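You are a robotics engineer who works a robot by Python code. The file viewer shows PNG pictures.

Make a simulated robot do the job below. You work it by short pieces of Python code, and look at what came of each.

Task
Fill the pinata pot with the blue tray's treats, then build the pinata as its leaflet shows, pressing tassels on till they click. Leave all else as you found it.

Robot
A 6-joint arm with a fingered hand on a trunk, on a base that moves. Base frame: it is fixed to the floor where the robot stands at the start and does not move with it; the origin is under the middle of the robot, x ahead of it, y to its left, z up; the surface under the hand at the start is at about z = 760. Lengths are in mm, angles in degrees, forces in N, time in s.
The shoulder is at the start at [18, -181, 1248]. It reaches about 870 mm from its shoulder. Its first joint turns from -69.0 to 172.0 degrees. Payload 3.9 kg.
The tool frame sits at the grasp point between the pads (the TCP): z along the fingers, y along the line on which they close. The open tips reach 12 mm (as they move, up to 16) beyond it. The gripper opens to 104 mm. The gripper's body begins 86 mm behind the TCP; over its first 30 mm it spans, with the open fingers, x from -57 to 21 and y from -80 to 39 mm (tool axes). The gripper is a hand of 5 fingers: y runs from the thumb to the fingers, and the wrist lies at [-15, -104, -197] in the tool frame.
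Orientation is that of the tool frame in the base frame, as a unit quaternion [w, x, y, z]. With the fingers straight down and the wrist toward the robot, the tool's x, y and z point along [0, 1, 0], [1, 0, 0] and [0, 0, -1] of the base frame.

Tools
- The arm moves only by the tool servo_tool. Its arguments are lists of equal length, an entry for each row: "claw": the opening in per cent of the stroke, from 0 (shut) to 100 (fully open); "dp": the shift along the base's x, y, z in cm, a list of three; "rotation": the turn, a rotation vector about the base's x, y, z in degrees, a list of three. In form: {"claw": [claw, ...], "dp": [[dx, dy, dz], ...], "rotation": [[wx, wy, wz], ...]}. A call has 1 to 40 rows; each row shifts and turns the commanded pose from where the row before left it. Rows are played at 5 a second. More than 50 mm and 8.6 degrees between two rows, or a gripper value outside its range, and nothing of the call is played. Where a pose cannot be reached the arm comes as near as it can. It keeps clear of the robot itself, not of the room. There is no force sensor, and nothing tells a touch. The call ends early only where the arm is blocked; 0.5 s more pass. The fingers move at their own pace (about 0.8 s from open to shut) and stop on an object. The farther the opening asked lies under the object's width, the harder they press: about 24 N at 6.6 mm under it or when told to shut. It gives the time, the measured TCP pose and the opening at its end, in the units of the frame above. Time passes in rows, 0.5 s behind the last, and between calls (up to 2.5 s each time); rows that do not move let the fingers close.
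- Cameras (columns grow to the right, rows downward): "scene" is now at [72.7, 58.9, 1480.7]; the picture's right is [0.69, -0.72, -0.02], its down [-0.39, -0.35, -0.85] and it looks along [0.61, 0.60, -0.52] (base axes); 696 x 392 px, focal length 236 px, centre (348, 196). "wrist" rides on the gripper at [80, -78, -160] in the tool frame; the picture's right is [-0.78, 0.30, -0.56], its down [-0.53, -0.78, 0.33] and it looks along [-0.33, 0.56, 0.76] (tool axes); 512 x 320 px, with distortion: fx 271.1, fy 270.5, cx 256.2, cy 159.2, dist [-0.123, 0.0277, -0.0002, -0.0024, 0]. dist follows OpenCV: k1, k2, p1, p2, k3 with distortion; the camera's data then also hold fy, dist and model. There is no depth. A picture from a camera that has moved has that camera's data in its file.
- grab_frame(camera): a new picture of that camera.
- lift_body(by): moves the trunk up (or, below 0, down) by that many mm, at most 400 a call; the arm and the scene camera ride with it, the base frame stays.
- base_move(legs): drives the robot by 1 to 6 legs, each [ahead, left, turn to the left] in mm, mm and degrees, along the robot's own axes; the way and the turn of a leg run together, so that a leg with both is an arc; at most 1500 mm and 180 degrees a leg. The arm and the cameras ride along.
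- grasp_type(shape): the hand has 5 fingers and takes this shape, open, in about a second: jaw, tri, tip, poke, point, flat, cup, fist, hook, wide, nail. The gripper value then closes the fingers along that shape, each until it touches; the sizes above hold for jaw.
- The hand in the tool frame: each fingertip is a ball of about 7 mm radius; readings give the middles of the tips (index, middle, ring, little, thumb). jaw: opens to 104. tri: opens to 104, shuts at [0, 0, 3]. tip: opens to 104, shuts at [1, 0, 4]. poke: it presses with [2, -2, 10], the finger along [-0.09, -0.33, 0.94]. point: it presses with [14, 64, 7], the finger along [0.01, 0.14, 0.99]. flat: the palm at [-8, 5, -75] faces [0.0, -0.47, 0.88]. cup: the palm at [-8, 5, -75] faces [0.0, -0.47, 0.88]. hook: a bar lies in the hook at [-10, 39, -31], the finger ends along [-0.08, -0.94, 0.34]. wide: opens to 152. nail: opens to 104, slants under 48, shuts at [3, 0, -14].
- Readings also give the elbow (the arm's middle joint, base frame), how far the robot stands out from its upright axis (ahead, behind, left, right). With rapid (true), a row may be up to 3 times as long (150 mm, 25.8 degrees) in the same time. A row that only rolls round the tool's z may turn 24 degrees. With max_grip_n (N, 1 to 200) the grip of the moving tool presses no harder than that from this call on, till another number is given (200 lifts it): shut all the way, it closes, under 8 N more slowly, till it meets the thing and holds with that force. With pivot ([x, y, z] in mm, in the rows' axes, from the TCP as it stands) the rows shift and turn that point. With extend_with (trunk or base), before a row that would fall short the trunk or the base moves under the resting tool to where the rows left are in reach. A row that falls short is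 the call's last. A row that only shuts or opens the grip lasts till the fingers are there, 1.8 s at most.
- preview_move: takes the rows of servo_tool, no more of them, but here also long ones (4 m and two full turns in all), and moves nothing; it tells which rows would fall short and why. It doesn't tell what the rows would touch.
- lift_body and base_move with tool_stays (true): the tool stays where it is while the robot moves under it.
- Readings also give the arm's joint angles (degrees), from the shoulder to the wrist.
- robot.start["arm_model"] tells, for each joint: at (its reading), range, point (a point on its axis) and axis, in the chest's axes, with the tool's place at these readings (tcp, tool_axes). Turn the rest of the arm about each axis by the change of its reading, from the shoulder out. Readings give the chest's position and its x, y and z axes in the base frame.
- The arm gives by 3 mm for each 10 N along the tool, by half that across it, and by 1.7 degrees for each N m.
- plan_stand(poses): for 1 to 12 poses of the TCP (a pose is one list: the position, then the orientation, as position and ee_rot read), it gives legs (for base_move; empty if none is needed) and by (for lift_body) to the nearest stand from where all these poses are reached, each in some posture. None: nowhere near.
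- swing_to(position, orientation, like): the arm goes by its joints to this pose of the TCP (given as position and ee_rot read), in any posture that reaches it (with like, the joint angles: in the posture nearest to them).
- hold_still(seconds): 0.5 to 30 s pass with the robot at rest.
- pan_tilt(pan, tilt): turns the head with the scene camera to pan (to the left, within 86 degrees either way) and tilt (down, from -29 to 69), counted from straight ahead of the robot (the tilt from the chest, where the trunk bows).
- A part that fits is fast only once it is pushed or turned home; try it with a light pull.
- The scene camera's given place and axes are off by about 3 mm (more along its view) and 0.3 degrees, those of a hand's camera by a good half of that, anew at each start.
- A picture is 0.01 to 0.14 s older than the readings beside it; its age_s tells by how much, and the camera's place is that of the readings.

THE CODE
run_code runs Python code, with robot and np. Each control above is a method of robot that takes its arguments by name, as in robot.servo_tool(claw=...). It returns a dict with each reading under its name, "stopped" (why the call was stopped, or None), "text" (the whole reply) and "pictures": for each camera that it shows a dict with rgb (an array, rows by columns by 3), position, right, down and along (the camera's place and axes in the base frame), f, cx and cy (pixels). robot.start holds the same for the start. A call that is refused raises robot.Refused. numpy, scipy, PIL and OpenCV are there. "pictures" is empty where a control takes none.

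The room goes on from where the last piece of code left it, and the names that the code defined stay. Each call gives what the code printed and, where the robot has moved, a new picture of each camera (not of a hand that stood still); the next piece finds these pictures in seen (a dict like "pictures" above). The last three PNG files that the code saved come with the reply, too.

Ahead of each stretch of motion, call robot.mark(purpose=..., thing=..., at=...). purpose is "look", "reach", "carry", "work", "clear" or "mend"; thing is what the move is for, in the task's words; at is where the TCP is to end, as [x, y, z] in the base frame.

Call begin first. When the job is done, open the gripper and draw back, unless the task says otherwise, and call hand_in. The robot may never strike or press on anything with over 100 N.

Request:
begin()

```text
The code runs in /workdir/runs/start0.
time_s: 0.0
position: [499.4, -175.4, 1066.0]
ee_rot: [-0.001, 0.707, 0.707, 0.0]
grip_width: 103.9
shape: jaw
fingertips: [[5.7, 57.6, 2.8], [-10.9, 58.0, 3.3], [-27.7, 58.7, 0.3], [-43.2, 56.8, -19.0], [-0.4, -59.4, 1.9]]
joint angles: [39.5, 17.5, 0.0, 115.7, -160.7, 115.2, -171.8]
elbow: [235.5, -280.1, 1020.1]
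trunk travel left (down, up): [-352.0, 106.0]
robot x, y, heading: [0.4, 3.8, -0.1]
stands out: [575.0, 284.0, 284.0, 345.0]
chest position: [-20.2, -2.4, 1247.8]
chest axes: [[0.9995, 0.0001, -0.0321], [0.0, 1.0, 0.0024], [0.0321, -0.0024, 0.9995]]
head pan, tilt: [43.7, 30.3]
at 0 s; pictures: scene, wrist
```

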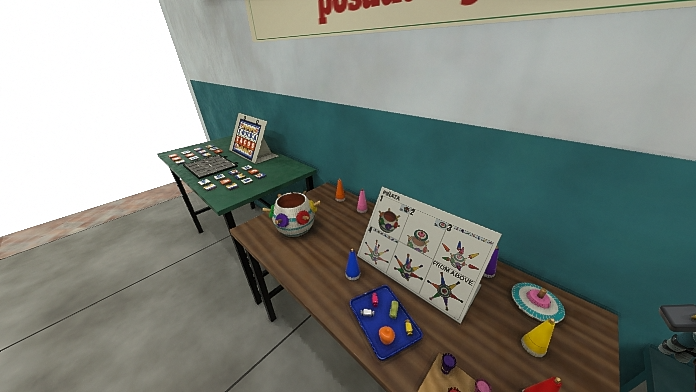

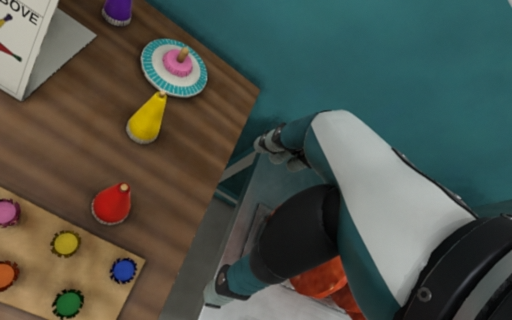

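```python
import numpy as np, cv2
from PIL import Image
print(robot.start.keys())
for k,v in robot.start.items():
    if k not in('pictures','text'): print(k,v)
for c,p in robot.start['pictures'].items():
    print(c,{k:(v if k!='rgb' else v.shape) for k,v in p.items()})
def save(img,name,s=1,crop=None):
    if crop: 
        x0,y0,x1,y1=crop; img=img[y0:y1,x0:x1]
    im=Image.fromarray(img)
    if s!=1: im=im.resize((int(im.width*s),int(im.height*s)),Image.LANCZOS)
    im.save(name)
save(robot.start['pictures']['scene']['rgb'],'a.png',4,(250,160,630,392))
save(robot.start['pictures']['wrist']['rgb'],'b.png',3)
```

```text
dict_keys(['stopped', 'text', 'time_s', 'position', 'ee_rot', 'grip_width', 'shape', 'fingertips', 'joint angles', 'elbow', 'trunk travel left (down, up)', 'robot x, y, heading', 'stands out', 'chest position', 'chest axes', 'head pan, tilt', 'pictures', 'arm_model'])
stopped None
time_s 0.0
position [499.4, -175.4, 1066.0]
ee_rot [-0.001, 0.707, 0.707, 0.0]
grip_width 103.9
shape jaw
fingertips [[5.7, 57.6, 2.8], [-10.9, 58.0, 3.3], [-27.7, 58.7, 0.3], [-43.2, 56.8, -19.0], [-0.4, -59.4, 1.9]]
joint angles [39.5, 17.5, 0.0, 115.7, -160.7, 115.2, -171.8]
elbow [235.5, -280.1, 1020.1]
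trunk travel left (down, up) [-352.0, 106.0]
robot x, y, heading [0.4, 3.8, -0.1]
stands out [575.0, 284.0, 284.0, 345.0]
chest position [-20.2, -2.4, 1247.8]
chest axes [[0.9995, 0.0001, -0.0321], [0.0, 1.0, 0.0024], [0.0321, -0.0024, 0.9995]]
head pan, tilt [43.7, 30.3]
arm_model {'at': [39.46, 17.46, 0.0, 115.74, -160.7, 115.16, -171.79], 'range': [[-66.0, 170.0], [-23.0, 147.0], [0.0, 0.0], [2.0, 144.0], [-164.0, 164.0], [-115.0, 115.0], [-172.0, 172.0]], 'point': [[38.3, -108.7, 1.3], [38.3, -178.4, 1.5], [98.6, -208.3, -71.5], [262.3, -278.2, -222.8], [330.5, -273.5, -147.7], [412.4, -185.1, 30.5], [446.9, -185.3, -12.4]], 'axis': [[-0.0001, -1.0, 0.0024], [-0.7713, -0.0014, -0.6365], [0.0, 0.0, 0.0], [-0.1911, -0.9533, 0.2337], [0.4311, 0.1324, 0.8925], [-0.1112, 0.9894, -0.0931], [0.6272, -0.0028, -0.7788]], 'slides': [False, False, False, False, False, False, False], 'tcp': [523.2, -170.8, -163.4], 'tool_axes': [[0.0001, 1.0, -0.0035], [0.9995, 0.0, 0.0322], [0.0322, -0.0035, -0.9995]]}
scene {'position': array([  72.7,   58.9, 1480.7]), 'right': array([ 0.69  , -0.7234, -0.0239]), 'down': array([-0.393 , -0.3467, -0.8517]), 'along': array([ 0.6079,  0.597 , -0.5235]), 'f': 236.0, 'cx': 348.0, 'cy': 196.0, 'age_s': 0.107, 'rgb': (392, 696, 3)}
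wrist {'position': array([ 419.2,  -95.3, 1225.5]), 'right': array([ 0.2964, -0.777 ,  0.5554]), 'down': array([-0.7772, -0.5342, -0.3326]), 'along': array([ 0.5551, -0.3331, -0.7622]), 'f': 271.1, 'cx': 256.2, 'cy': 159.2, 'fy': 270.5, 'dist': array([-0.123 ,  0.0277, -0.0002, -0.0024,  0.    ]), 'model': 'radial', 'age_s': 0.133, 'rgb': (320, 512, 3)}
at 0 s; pictures: a.png, b.png
```

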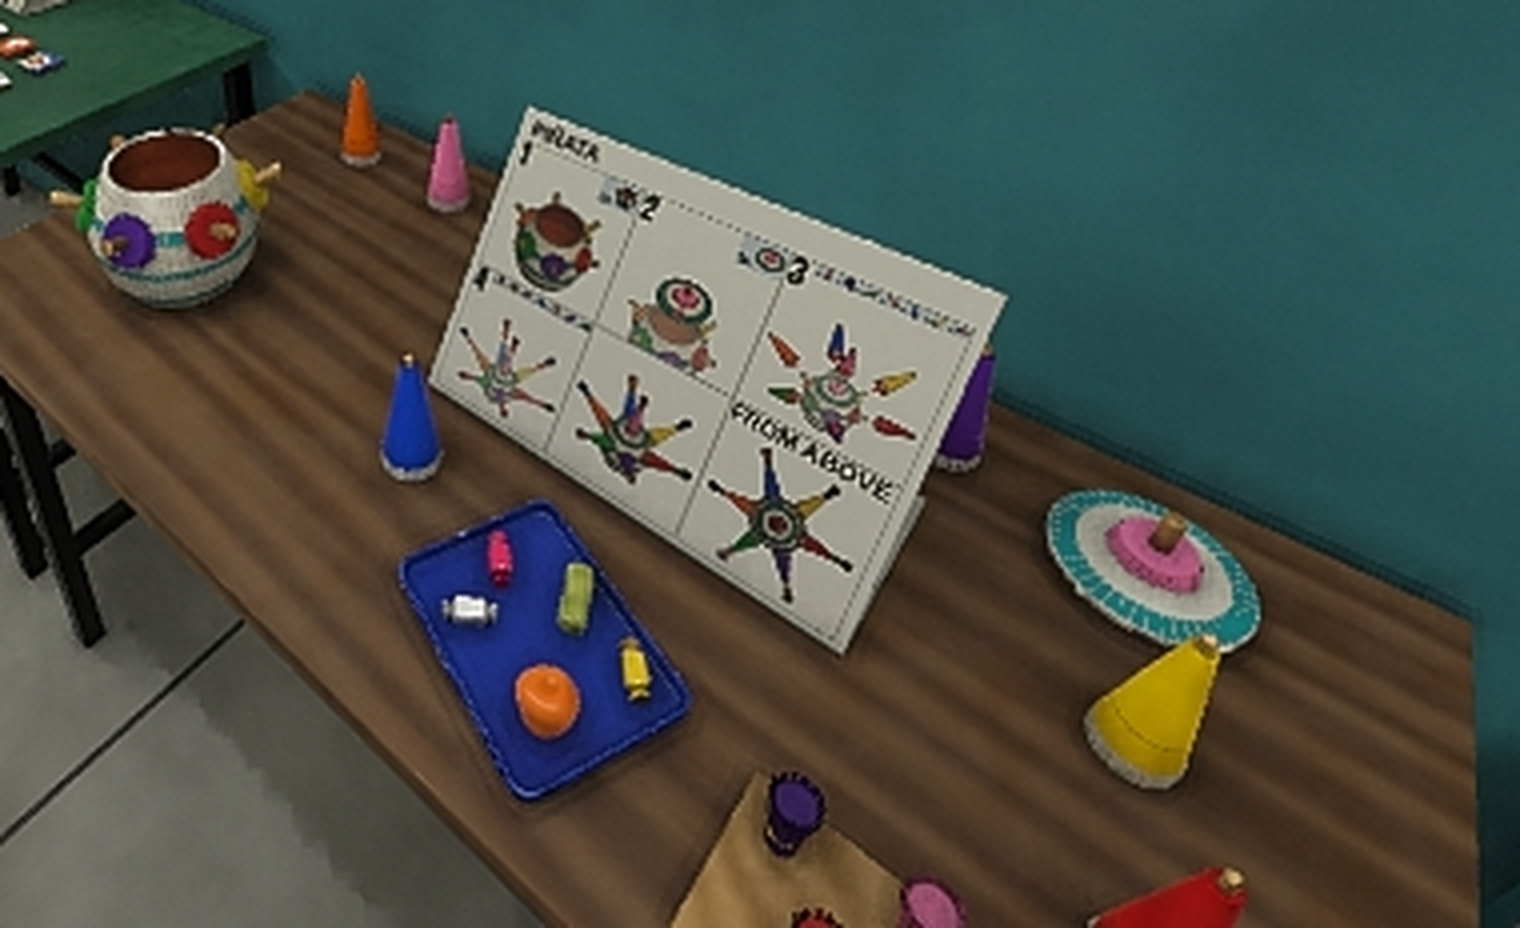

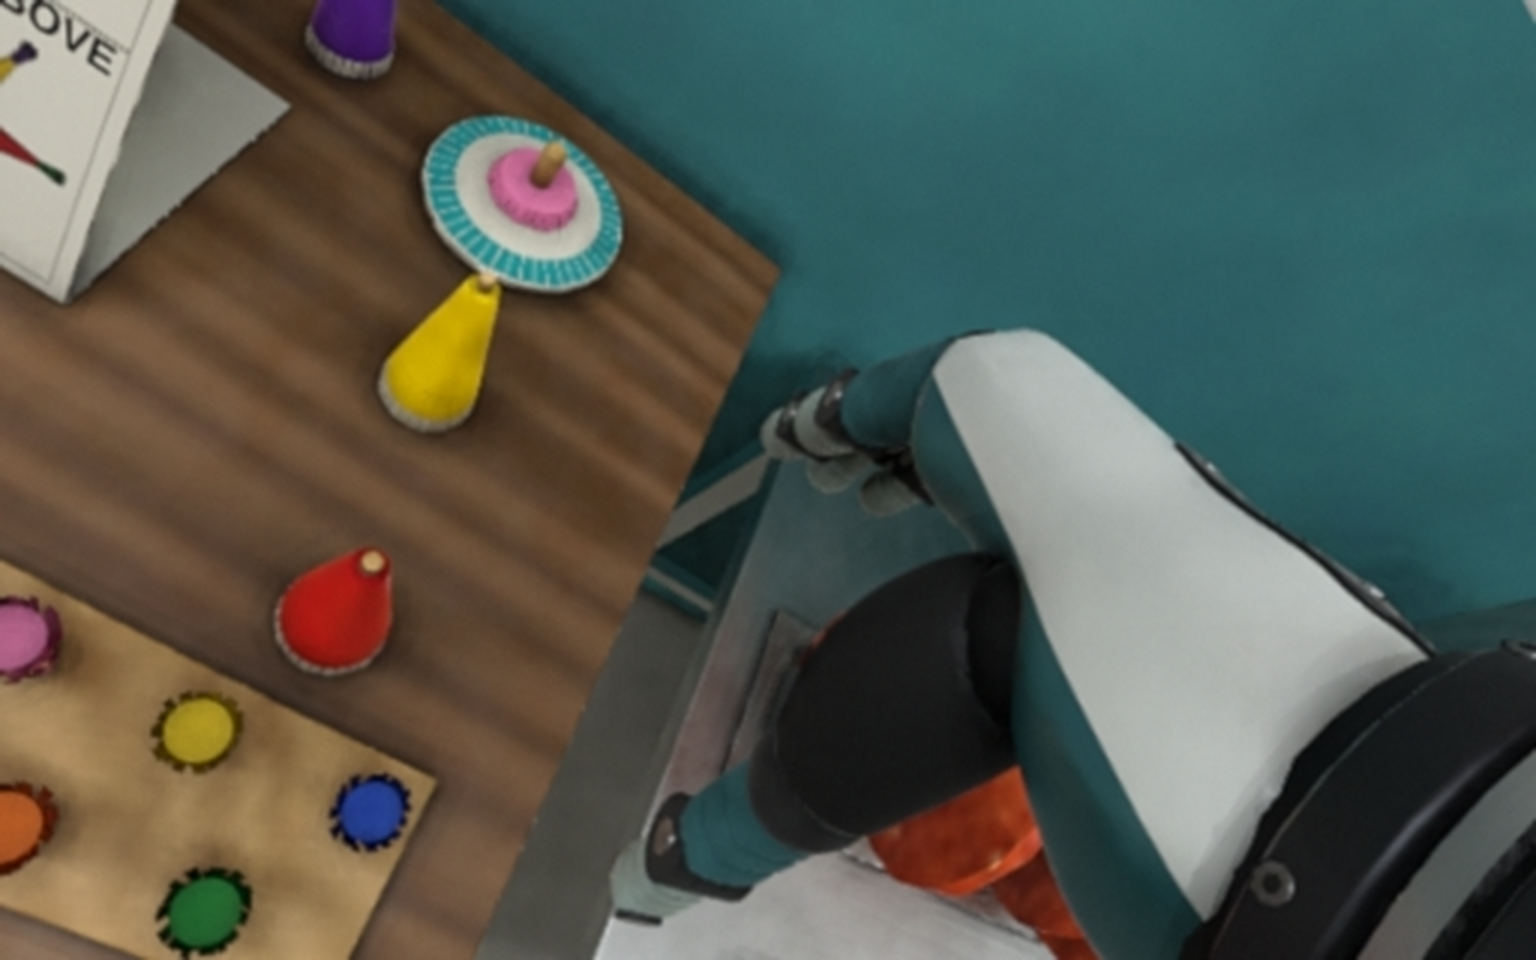

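```python
from scipy.spatial.transform import Rotation as Rot
np.set_printoptions(precision=1,suppress=True,linewidth=150)
def ray(p,u,v):
    if 'dist' in p:
        K=np.array([[p['f'],0,p['cx']],[0,p['fy'],p['cy']],[0,0,1]])
        xy=cv2.undistortPointsIter(np.array([[[u,v]]],float),K,np.array(p['dist'],float),None,None,(cv2.TERM_CRITERIA_COUNT|cv2.TERM_CRITERIA_EPS,50,1e-9))[0,0]
    else: xy=((u-p['cx'])/p['f'],(v-p['cy'])/p['f'])
    d=p['along']+xy[0]*p['right']+xy[1]*p['down']
    return np.array(p['position'],float),d/np.linalg.norm(d)
def onz(p,u,v,z=760):
    o,d=ray(p,u,v); return o+d*(z-o[2])/d[2]
def proj(p,X):
    X=np.atleast_2d(np.array(X,float))-p['position']
    x=X@p['right'];y=X@p['down'];z=X@p['along']
    x=x/z;y=y/z
    if 'dist' in p:
        k1,k2,p1,p2,k3=p['dist'];r2=x*x+y*y;rad=1+k1*r2+k2*r2*r2+k3*r2**3
        x,y=x*rad+2*p1*x*y+p2*(r2+2*x*x),y*rad+p1*(r2+2*y*y)+2*p2*x*y
        return np.stack([p['cx']+p['f']*x,p['cy']+p['fy']*y],1).squeeze()
    return np.stack([p['cx']+p['f']*x,p['cy']+p['f']*y],1).squeeze()
def tri(obs):
    A=np.zeros((3,3));b=np.zeros(3)
    for p,u,v in obs:
        o,d=ray(p,u,v);M=np.eye(3)-np.outer(d,d);A+=M;b+=M@o
    X=np.linalg.solve(A,b)
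    return X,[np.round(proj(p,X)-[u,v],1).tolist() for p,u,v in obs]
S0=robot.start['pictures']['scene'];W0=robot.start['pictures']['wrist']
for n,(u,v) in dict(pot=(294,228),tray=(386,325),blue=(352,275),orange=(340,198),pink=(362,209),purple=(489,273),lid=(538,302),yellow=(534,345),tabFL=(229,230),tabBL=(327,183),tabBR=(618,314),leafL=(358,255),leafR=(460,323)).items():
    print(n,onz(S0,u,v))
for n,(u,v) in dict(purple=(117,14),lid=(174,69),yellow=(143,129),red=(111,207),tabBR=(260,90),tabR=(158,319),leafR=(22,100),boardc=(146,260)).items():
    print('w',n,onz(W0,u,v))
robot.mark(purpose='look',thing='table with the pinata parts',at=[499,-175,1066])
r=robot.pan_tilt(pan=15,tilt=52)
print(r['text'])
S1=r['pictures']['scene'] if 'scene' in r['pictures'] else robot.grab_frame(camera='scene')['pictures']['scene']
save(S1['rgb'],'a.png',2.5)
```

```text
pot [524.  872.9 760. ]
tray [438.7 270.1 760. ]
blue [507.5 476.4 760. ]
orange [863.1 900.2 760. ]
pink [863.2 733.2 760. ]
purple [860.8 104.6 760. ]
lid [841.4 -51.  760. ]
yellow [675.6 -69.2 760. ]
tabFL [ 303.8 1095.2  760. ]
tabBL [ 935.7 1092.5  760. ]
tabBR [ 958.8 -239.2  760. ]
leafL [599.4 527.7 760. ]
leafR [598.  107.6 760. ]
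w purple [865.1 116.2 760. ]
w lid [832.4 -44.2 760. ]
w yellow [669.9 -66.8 760. ]
w red [521.3 -95.3 760. ]
w tabBR [ 948.3 -239.1  760. ]
w tabR [ 401.5 -241.   760. ]
w leafR [597.2 108.5 760. ]
w boardc [ 473.1 -183.4  760. ]
time_s: 1.3
position: [499.0, -175.2, 1066.3]
ee_rot: [-0.001, 0.707, 0.707, 0.0]
grip_width: 103.9
shape: jaw
fingertips: [[5.7, 57.6, 2.8], [-10.9, 58.0, 3.3], [-27.7, 58.7, 0.3], [-43.2, 56.8, -19.0], [-0.4, -59.4, 1.9]]
joint angles: [39.5, 17.5, 0.0, 115.8, -160.6, 115.3, -171.7]
elbow: [235.5, -280.1, 1020.1]
trunk travel left (down, up): [-352.0, 106.0]
robot x, y, heading: [0.4, 3.8, -0.1]
stands out: [575.0, 284.0, 284.0, 345.0]
chest position: [-20.2, -2.5, 1247.8]
chest axes: [[0.9995, 0.0001, -0.0321], [0.0, 1.0, 0.0024], [0.0321, -0.0024, 0.9995]]
head pan, tilt: [15.0, 51.9]
at 1 s; pictures: scene, wrist, a.png
```

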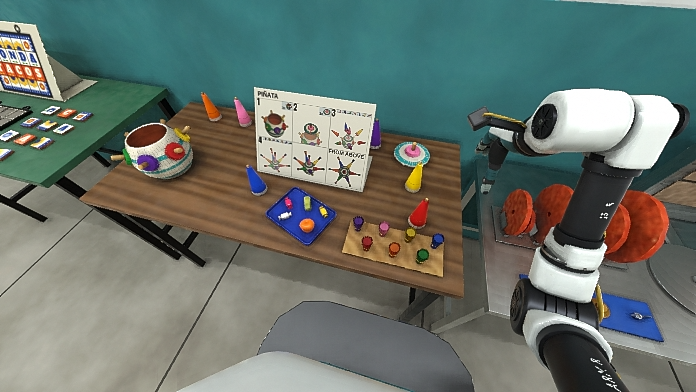

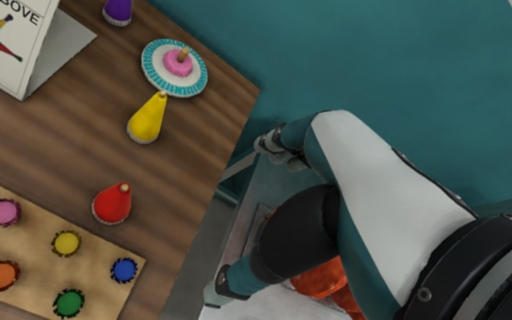

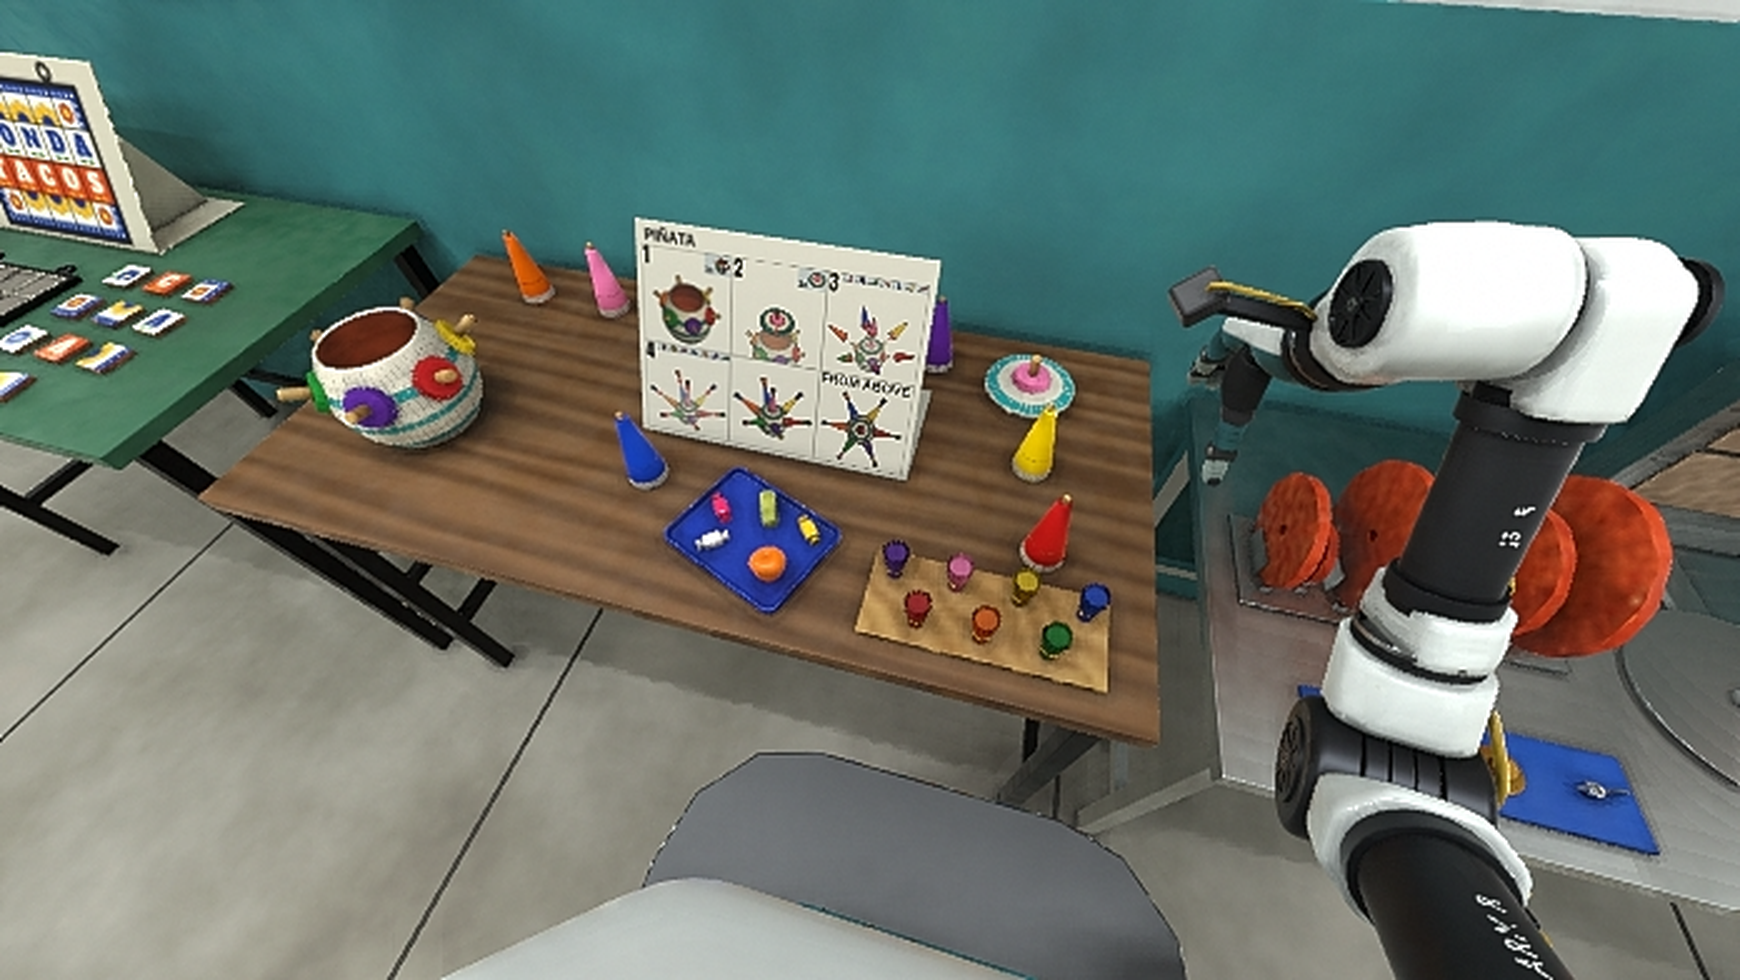

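```python
save(S1['rgb'],'a.png',10,(245,80,390,200))
save(S1['rgb'],'b.png',8,(255,175,460,290))
save(S1['rgb'],'c.png',12,(100,110,210,190))
```

```text
at 1 s; pictures: a.png, b.png, c.png
```

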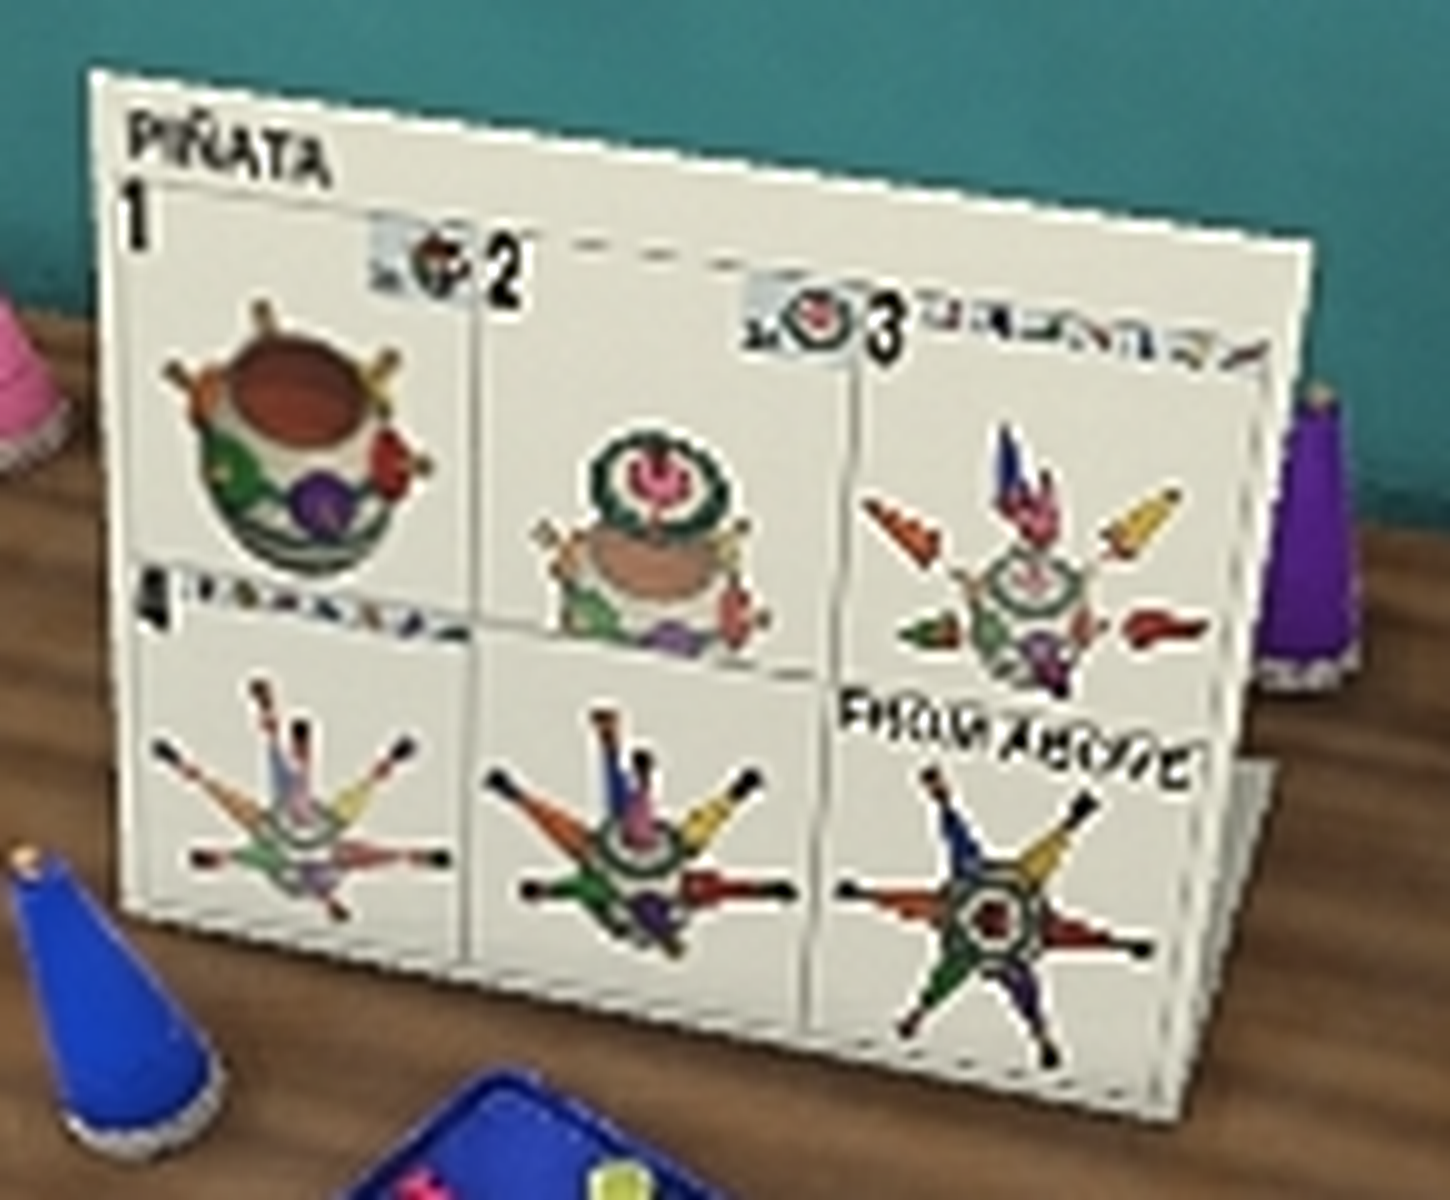

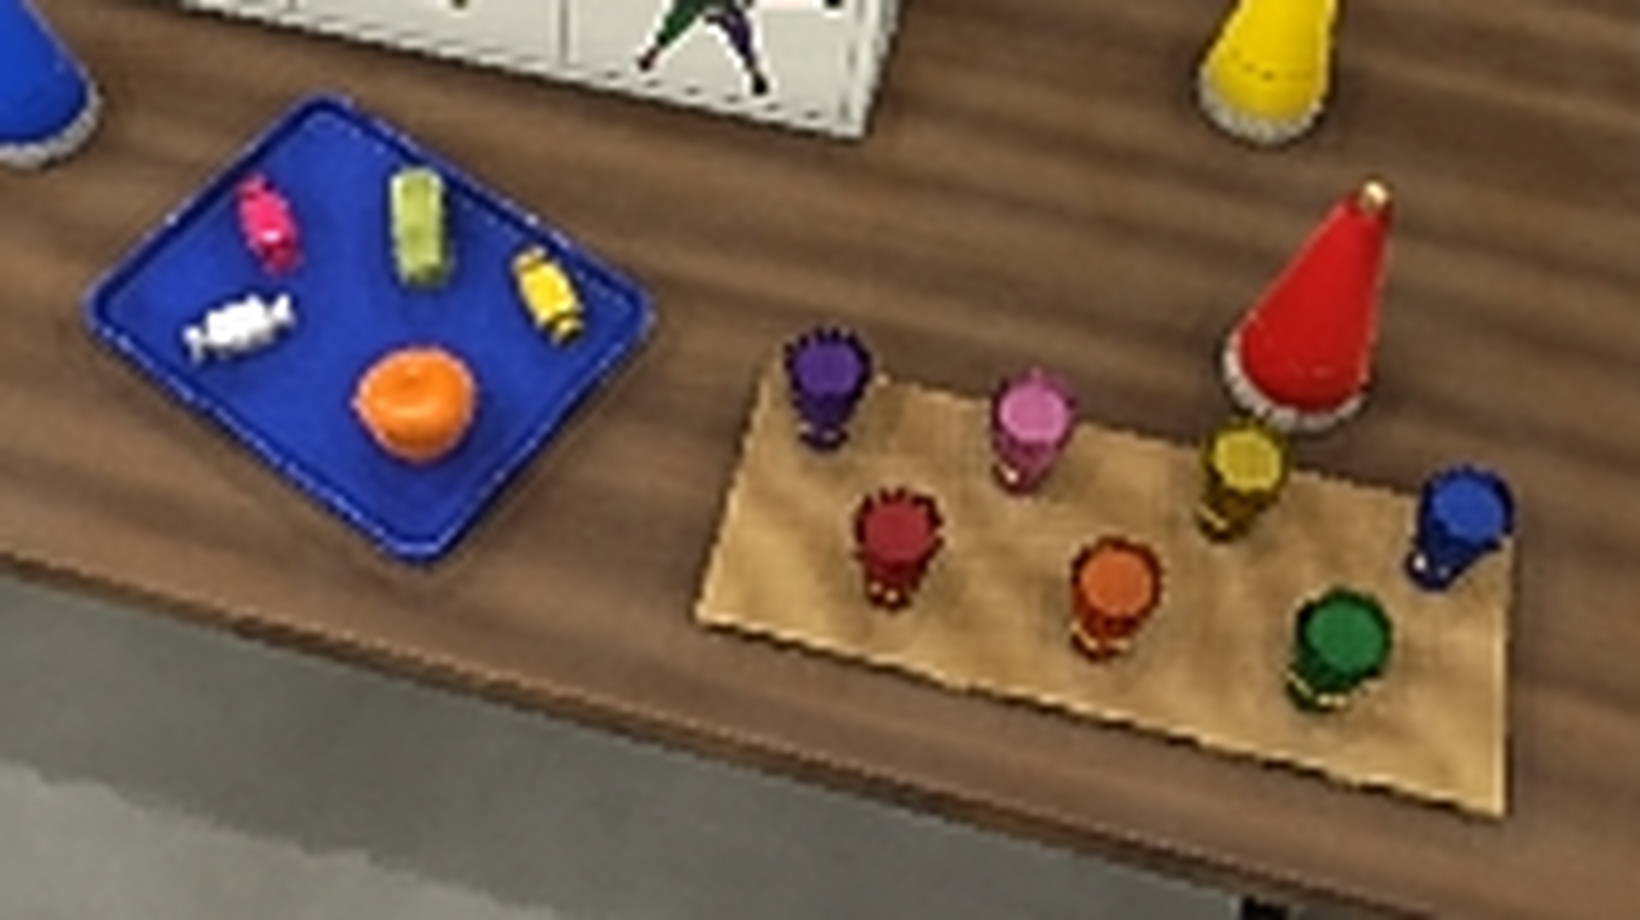

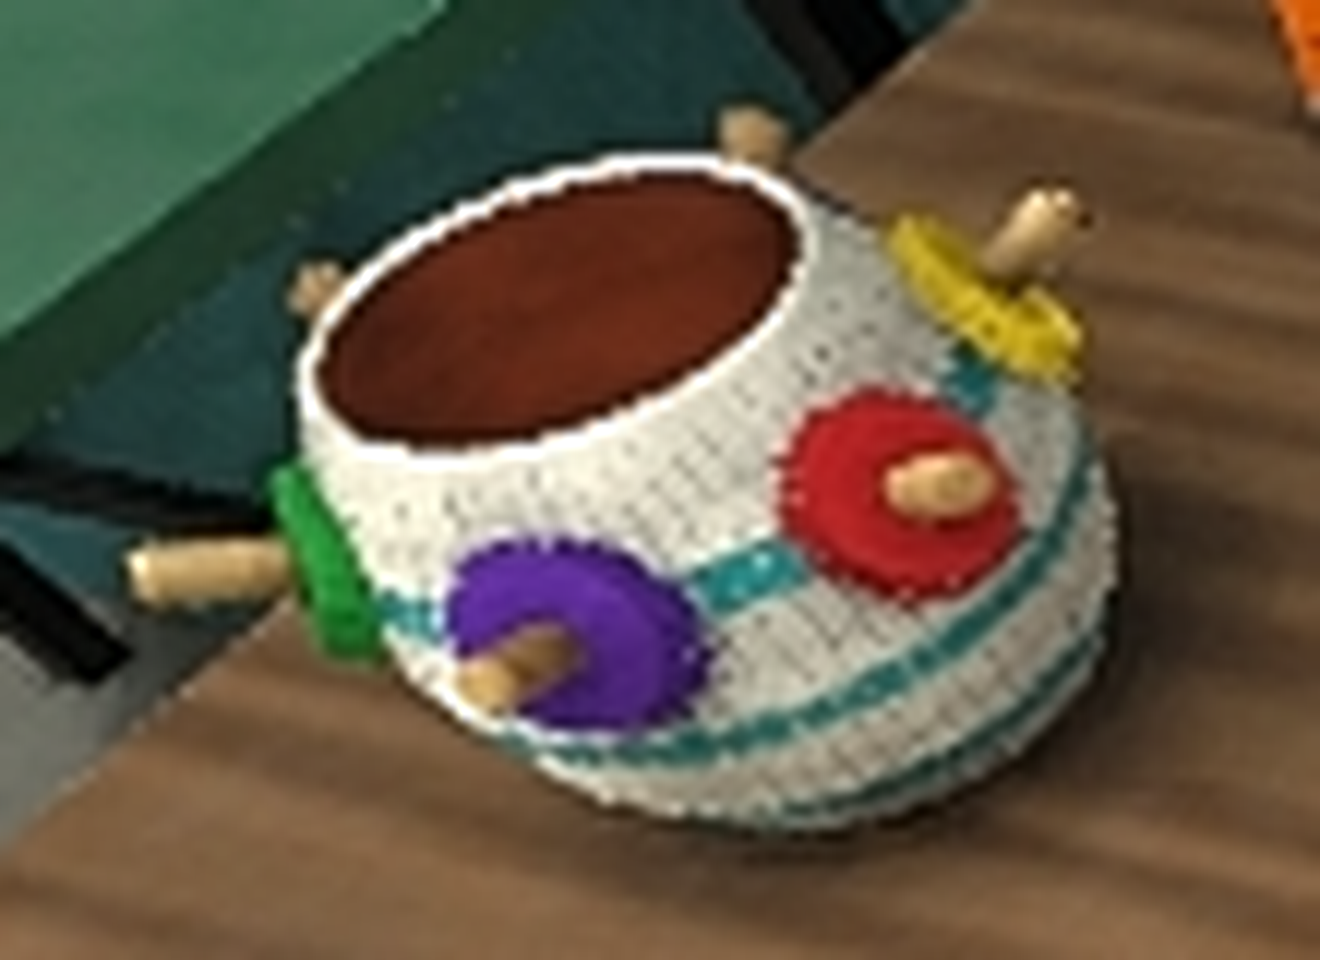

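```python
AM=robot.start['arm_model']
Q0=np.array(AM['at']);JP=np.array(AM['point']);JA=np.array(AM['axis']);JR=np.array(AM['range'])
IDX=[0,1,3,4,5,6]
for i in IDX: JA[i]/=np.linalg.norm(JA[i])
TCP0=np.array(AM['tcp']);U,_,Vt=np.linalg.svd(np.array(AM['tool_axes']).T);RT0=U@Vt
def rod(a,t):
    K=np.array([[0,-a[2],a[1]],[a[2],0,-a[0]],[-a[1],a[0],0]]);return np.eye(3)+np.sin(t)*K+(1-np.cos(t))*K@K
def fk(q,full=False):
    R=np.eye(3);t=np.zeros(3);pts=[];ax=[]
    for i in IDX:
        pts.append(R@JP[i]+t);ax.append(R@JA[i])
        Ri=rod(JA[i],np.radians(q[i]-Q0[i]));ti=JP[i]-Ri@JP[i]
        t=R@ti+t;R=R@Ri
    if full: return R@TCP0+t,R@RT0,np.array(pts),np.array(ax)
    return R@TCP0+t,R@RT0
def q2R(q): return Rot.from_quat([q[1],q[2],q[3],q[0]]).as_matrix()
def R2q(R):
    x,y,z,w=Rot.from_matrix(R).as_quat();return [float(w),float(x),float(y),float(z)]
def chest(r): return np.array(r['chest position']),np.array(r['chest axes']).T
cp,cR=chest(r)
p,R,pts,ax=fk(Q0,True)
print(cp+cR@p,r['position']);print(np.round(cR@R,3))
print((cp+pts@cR.T))
print('wrist pts in tool',(pts-p)@R, '\naxes in tool',np.round(ax@R,3).tolist())
# distances
for i in range(5): print(i,np.linalg.norm(pts[i+1]-pts[i]))
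for n,(u,v) in dict(tabFL=(81,198),tabFR=(463,295),tabBR=(460,143),tabBL=(191,102),greenFR=(46,182),greenBR=(167,90),pot=(166,163),trayL=(266,214),trayT=(295,187),trayR=(336,214),trayB=(307,245),leafL=(257.5,171),leafR=(362.5,191.5)).items():
    print(n,onz(S1,u,v))
print({k:v for k,v in S1.items() if k!='rgb'})
print(tri([(S1,375.8,103.9),(S0,501.5,234)]))
print(robot.plan_stand(poses=[[440,270,790,0,.707,.707,0],[524,873,950,0,.707,.707,0]]))
```

```text
[ 497.5 -172.9 1067.3] [499.0, -175.2, 1066.3]
[[-0.  1.  0.]
 [ 1.  0. -0.]
 [-0.  0. -1.]]
[[  18.1 -111.2 1247.6]
 [  18.1 -180.9 1247.6]
 [ 234.8 -280.1 1016. ]
 [ 305.4 -275.6 1088.9]
 [ 393.  -187.6 1264.6]
 [ 426.1 -187.7 1220.6]]
wrist pts in tool [[  61.5 -479.3 -180.4]
 [  -8.2 -479.3 -180.4]
 [-107.2 -262.7   51.3]
 [-102.8 -192.1  -21.5]
 [ -15.  -104.5 -197.3]
 [ -15.   -71.4 -153.3]] 
axes in tool [[-1.0, -0.0, 0.001], [0.001, -0.791, 0.611], [-0.954, -0.183, -0.236], [0.129, 0.46, -0.879], [0.99, -0.114, 0.086], [-0.0, 0.602, 0.799]]
0 69.70028694345527
1 332.3349665623526
2 101.55461584782842
3 215.12184919249833
4 55.05179379457131
tabFL [ 313.  1096.6  760. ]
tabFR [ 319.  -240.3  760. ]
tabBR [ 961.6 -239.9  760. ]
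tabBL [ 947.3 1099.4  760. ]
greenFR [ 339.2 1299.1  760. ]
greenBR [1015.6 1303.7  760. ]
pot [541.8 917.2 760. ]
trayL [421.4 407.7 760. ]
trayT [557.3 356.7 760. ]
trayR [482.2 174.1 760. ]
trayB [349.2 229.6 760. ]
leafL [595.4 532.  760. ]
leafR [599.8 107.8 760. ]
{'position': array([  79. ,   16. , 1448.9]), 'right': array([ 0.3, -1. , -0. ]), 'down': array([-0.8, -0.2, -0.6]), 'along': array([ 0.6,  0.2, -0.8]), 'f': 236.0, 'cx': 348.0, 'cy': 196.0, 'age_s': 0.109}
(array([ 706.7,  103.9, 1049.5]), [[-0.1, 0.1], [0.1, -0.1]])
{'stopped': None, 'text': 'legs: [[-75.0, 750.0, 0.0], [0.0, 0.0, 15.0]]\nby: 0.0', 'legs': [[-75.0, 750.0, 0.0], [0.0, 0.0, 15.0]], 'by': 0.0, 'pictures': {}}
at 1 s; pictures: scene, wrist
```

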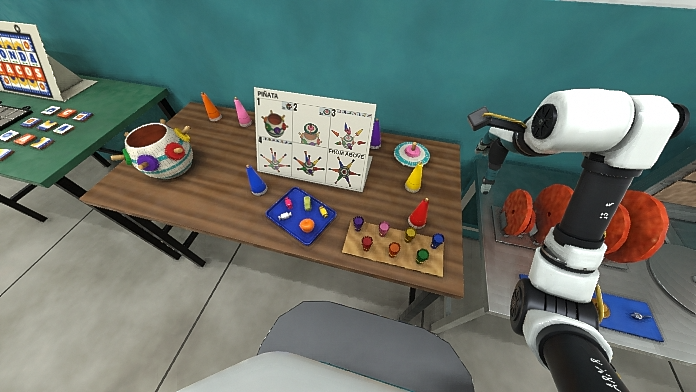

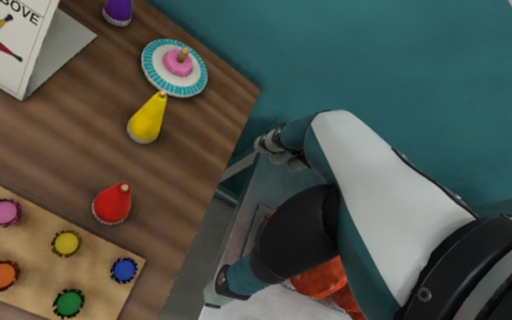

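```python
LO=JR[IDX,0];HI=JR[IDX,1]
def ik(p,R,q0,it=60):
    q=np.array(q0,float).copy()
    for k in range(it):
        pp,RR,pts,ax=fk(q,True)
        e=np.r_[(p-pp)/200,Rot.from_matrix(R@RR.T).as_rotvec()]
        n=np.linalg.norm(e)
        if n<2e-4: break
        J=np.r_[np.cross(ax,pp-pts).T/200,ax.T]
        lam=0.002+0.05*n
        dq=J.T@np.linalg.solve(J@J.T+lam*np.eye(6),e)
        m=np.abs(dq).max()
        if m>0.5: dq*=0.5/m
        q[IDX]=np.clip(q[IDX]+np.degrees(dq),LO-0,HI+0)
    return q,n
def margin(q): return np.min(np.minimum(q[IDX]-LO,HI-q[IDX]))
rng=np.random.default_rng(0)
SEEDS=[]
for a,b,c in [(20,30,80),(60,30,60)]:
  for j5,j6,j7 in [(-120,70,-120),(-30,-60,0),(30,-60,30),(120,70,120),(0,60,0),(90,-60,-90),(-90,-60,90),(-90,60,90),(90,60,-90),(0,60,150),(0,60,-150),(0,-60,150),(0,-60,-150)]:
    SEEDS.append(np.array([a,b,0,c,j5,j6,j7],float))
def ikall(p,R,seeds=SEEDS):
    out=[]
    for s in seeds:
        q,n=ik(p,R,s,40)
        if n<2e-3 and not any(np.abs(q-o).max()<3 for o in out): out.append(q)
    return out
def Rz(a): return rod(np.array([0,0,1.]),np.radians(a))
def Ry(a): return rod(np.array([0,1.,0]),np.radians(a))
def Rx(a): return rod(np.array([1.,0,0]),np.radians(a))
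RD=np.array([[0,1,0],[1,0,0],[0,0,-1.]]).T
CH0=cp-np.array([0.4,3.8,0]);CR0=cR.copy()
def stand(x,y,h=0,dz=0): return Rz(h)@CH0+np.array([x,y,dz]),Rz(h)@CR0
def solve(P,R,st,seeds=SEEDS):
    c,cr=st;return ikall(cr.T@(np.array(P,float)-c),cr.T@R,seeds)
import time;t=time.time()
for Y in (600,750):
  for nm,P in (('tray',(440,270,775)),('pot',(524,873,930))):
    for yaw in (-60,-30,0,30,60,90):
        s=solve(P,Rz(yaw)@RD,stand(0,Y))
        print(Y,nm,yaw,[(np.round(q[IDX]).astype(int).tolist()) for q in s])
print(time.time()-t)
```

```text
600 tray -60 [[7, 2, 94, -30, -80, 60]]
600 tray -30 [[1, 9, 103, -10, -70, 34]]
600 tray 0 [[-2, 21, 106, 17, -64, 6]]
600 tray 30 [[1, 31, 102, 47, -66, -26], [3, 41, 81, -114, 56, 135]]
600 tray 60 [[11, 32, 91, 64, -81, -59], [13, 37, 67, -106, 75, 99]]
600 tray 90 [[24, 28, 76, 63, -101, -89], [26, 33, 52, -115, 95, 69]]
600 pot -60 []
600 pot -30 []
600 pot 0 []
600 pot 30 []
600 pot 60 []
600 pot 90 []
750 tray -60 [[7, 25, 87, -7, -74, 63]]
750 tray -30 [[0, 52, 82, -146, 51, -149], [0, 35, 93, 13, -59, 37]]
750 tray 0 [[-2, 44, 91, 44, -50, 1], [0, 52, 70, -111, 42, 156]]
750 tray 30 [[7, 47, 80, 72, -60, -45], [11, 48, 54, -93, 58, 108]]
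750 tray 60 [[25, 43, 59, 75, -84, -83], [30, 44, 30, -103, 81, 72]]
750 tray 90 []
750 pot -60 []
750 pot -30 []
750 pot 0 []
750 pot 30 []
750 pot 60 []
750 pot 90 [[46, -18, 59, -156, 96, 106]]
11.683331966400146
at 1 s; pictures: none, as the robot has not moved
```

```python
for z in (890,910,930): print('rim',onz(S1,146.7,135.4,z),onz(S0,290.5,200.5,z))
for z in (0,200,300): print('base front',onz(S1,310,302,z),onz(S1,440,337,z),onz(S1,470,372,z))
T={}
for n,(a,b,z) in dict(pink=((250,178),(285,272),772),white=((190,348),(294,306),772),cane=((417,172),(423,282),775),yellow=((527,253),(570,338),772),orange=((417,403),(417,404),785)).items():
    A=onz(S1,255+a[0]/8-.5,175+a[1]/8-.5,z);B=onz(S1,255+b[0]/8-.5,175+b[1]/8-.5,z)
    T[n]=((A+B)/2,np.degrees(np.arctan2(*(A-B)[[1,0]])));print(n,T[n],np.linalg.norm(A-B))
SD=[np.array([20,20,0,80,20,-70,0.]),np.array([20,20,0,80,60,-70,-60.]),np.array([20,20,0,80,-40,-70,60.])]
def best(P,R,st,seeds=SD):
    s=solve(P,R,st,seeds)
    s=[q for q in s if q[5]<0]
    return max(s,key=margin) if s else None
for (x,y,h) in [(0,750,15),(0,750,25),(0,800,15),(0,700,30),(0,800,25),(0,850,10),(0,850,20)]:
    st=stand(x,y,h);out=[]
    for nm,P in (('tray',(440,270,775)),('pot',(500,870,900))):
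        out.append([ (yaw,int(margin(q))) for yaw in (-90,-60,-30,0,30,60,90) for q in [best(P,Rz(yaw)@RD,st)] if q is not None])
    print(x,y,h,out)
```

```text
rim [556.1 915.8 890. ] [551.  907.1 890. ]
rim [539.  883.6 910. ] [534.8 878.4 910. ]
rim [522.  851.4 930. ] [518.6 849.6 930. ]
base front [320.5 322.3   0. ] [ 334.3 -402.3    0. ] [ 220.4 -549.2    0. ]
base front [287.2 280.  200. ] [ 299.1 -344.5  200. ] [ 200.8 -471.2  200. ]
base front [270.5 258.9 300. ] [ 281.4 -315.7  300. ] [ 191.1 -432.1  300. ]
pink (array([478., 348., 772.]), np.float64(39.534188894270194)) 55.2015607007161
white (array([426.5, 336.9, 772. ]), np.float64(131.67329677932318)) 45.50226151026633
cane (array([492.2, 281.7, 775. ]), np.float64(23.396067923919848)) 58.85160043981076
yellow (array([474.2, 217.2, 772. ]), np.float64(41.02609886890442)) 47.821293098231344
orange (array([404.2, 247.8, 785. ]), np.float64(20.917257648232816)) 0.4596915970769169
0 750 15 [[(-90, 21), (-60, 42), (-30, 22), (30, 25), (60, 48), (90, 22)], [(90, 4)]]
0 750 25 [[(-90, 25), (90, 36)], [(60, 8), (90, 8)]]
0 800 15 [[(-90, 28), (-60, 37), (-30, 12), (30, 31), (60, 42)], [(60, 3), (90, 5)]]
0 700 30 [[(90, 7)], [(60, 7), (90, 11)]]
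0 800 25 [[(60, 20)], [(30, 5), (60, 16), (90, 7)]]
0 850 10 [[(-90, 33), (-60, 53), (-30, 41), (0, 43), (30, 52)], [(60, 6), (90, 2)]]
0 850 20 [[(-90, 39), (30, 18)], [(30, 7), (60, 14), (90, 5)]]
at 1 s; pictures: none, as the robot has not moved
```

```python
def tool(yaw,tilt=0,roll=0):
    # tilt>0: fingers lean forward (away from wrist side)
    return Rz(yaw)@Ry(-tilt)@Rx(roll)@RD
for (x,y,h,dz) in [(0,750,15,0),(0,750,15,100),(0,800,15,100),(0,800,10,100),(0,850,10,100),(0,850,5,0),(0,900,0,0),(0,900,0,100),(0,850,10,50)]:
    st=stand(x,y,h,dz);out=[]
    for P,yaw in (((478,348,775),-50),((426,337,775),42),((492,282,775),-67),((474,217,775),-49),((404,248,785),-30),((474,217,1000),-49),((426,337,1000),42)):
        q=best(P,tool(yaw),st);out.append(None if q is None else int(margin(q)))
    o2=[[ (yaw,int(margin(q))) for yaw in (0,30,60) for q in [best((535,880,zz),tool(yaw,t),st)] if q is not None] for t,zz in ((0,900),(15,900),(15,980))]
    print(x,y,h,dz,out,o2)
```

```text
0 750 15 0 [40, 23, 36, 45, None, None, None] [[(60, 0)], [(60, 3)], [(60, 1)]]
0 750 15 100 [49, 49, 53, 61, 36, None, None] [[(60, 3)], [(60, 7)], [(60, 4)]]
0 800 15 100 [55, 54, 55, 50, 37, None, None] [[(30, 0), (60, 8)], [(30, 0), (60, 14)], [(60, 12)]]
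0 800 10 100 [49, 60, 50, 46, 47, None, None] [[(60, 4)], [(60, 8)], [(60, 6)]]
0 850 10 100 [54, 39, 38, 24, 52, None, None] [[(30, 2), (60, 10)], [(30, 3), (60, 16)], [(60, 14)]]
0 850 5 0 [49, 53, 48, 58, 43, None, None] [[(60, 2)], [(60, 7)], [(60, 5)]]
0 900 0 0 [54, 39, 44, 30, 66, 37, 32] [[(60, 3)], [(60, 10)], [(60, 8)]]
0 900 0 100 [41, None, None, None, 40, 50, 37] [[(60, 6)], [(30, 1), (60, 12)], [(60, 10)]]
0 850 10 50 [58, 58, 55, 49, 40, None, None] [[(30, 0), (60, 8)], [(30, 0), (60, 15)], [(60, 13)]]
at 1 s; pictures: none, as the robot has not moved
```

```python
ST={'r':r}
def upd(r):
    ST['r']=r
    if r.get('stopped'): print('STOPPED',r['stopped'])
    return r
def base_to(x,y,h,**kw):
    x0,y0,h0=ST['r']['robot x, y, heading']
    t=h-h0;d=Rz(-h0-t/2)@np.array([x-x0,y-y0,0.])
    if abs(t)>1e-3: d*=np.radians(t/2)/np.sin(np.radians(t/2))
    r=upd(robot.base_move(legs=[[float(d[0]),float(d[1]),float(t)]],**kw))
    print('base',r['robot x, y, heading'],'tcp',r['position'],'t',r['time_s']);return r
def cam(c):
    r=robot.grab_frame(camera=c);return r['pictures'][c]
robot.mark(purpose='reach',thing="blue tray's treats",at=[523,764,1066])
r=base_to(0,850,10)
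print(r['text'])
S2=cam('scene');W2=cam('wrist')
save(S2['rgb'],'a.png',2.5);save(W2['rgb'],'b.png',3)
```

```text
base [0.2, 856.9, 9.7] tcp [521.3, 762.8, 1065.2] t 6.0
time_s: 6.0
position: [521.3, 762.8, 1065.2]
ee_rot: [-0.002, 0.644, 0.765, 0.0]
grip_width: 103.9
shape: jaw
fingertips: [[5.7, 57.6, 2.8], [-10.9, 58.0, 3.3], [-27.7, 58.7, 0.3], [-43.2, 56.8, -19.0], [-0.4, -59.4, 1.9]]
joint angles: [39.4, 17.7, 0.0, 115.7, -160.4, 115.1, -171.6]
elbow: [280.9, 612.1, 1014.1]
trunk travel left (down, up): [-352.0, 106.0]
robot x, y, heading: [0.2, 856.9, 9.7]
stands out: [575.0, 284.0, 284.0, 347.0]
chest position: [-18.1, 845.4, 1247.6]
chest axes: [[0.9851, 0.1692, -0.0318], [-0.1692, 0.9856, 0.0034], [0.032, 0.0021, 0.9995]]
head pan, tilt: [15.0, 51.9]
at 6 s; pictures: scene, wrist, a.png, b.png
```

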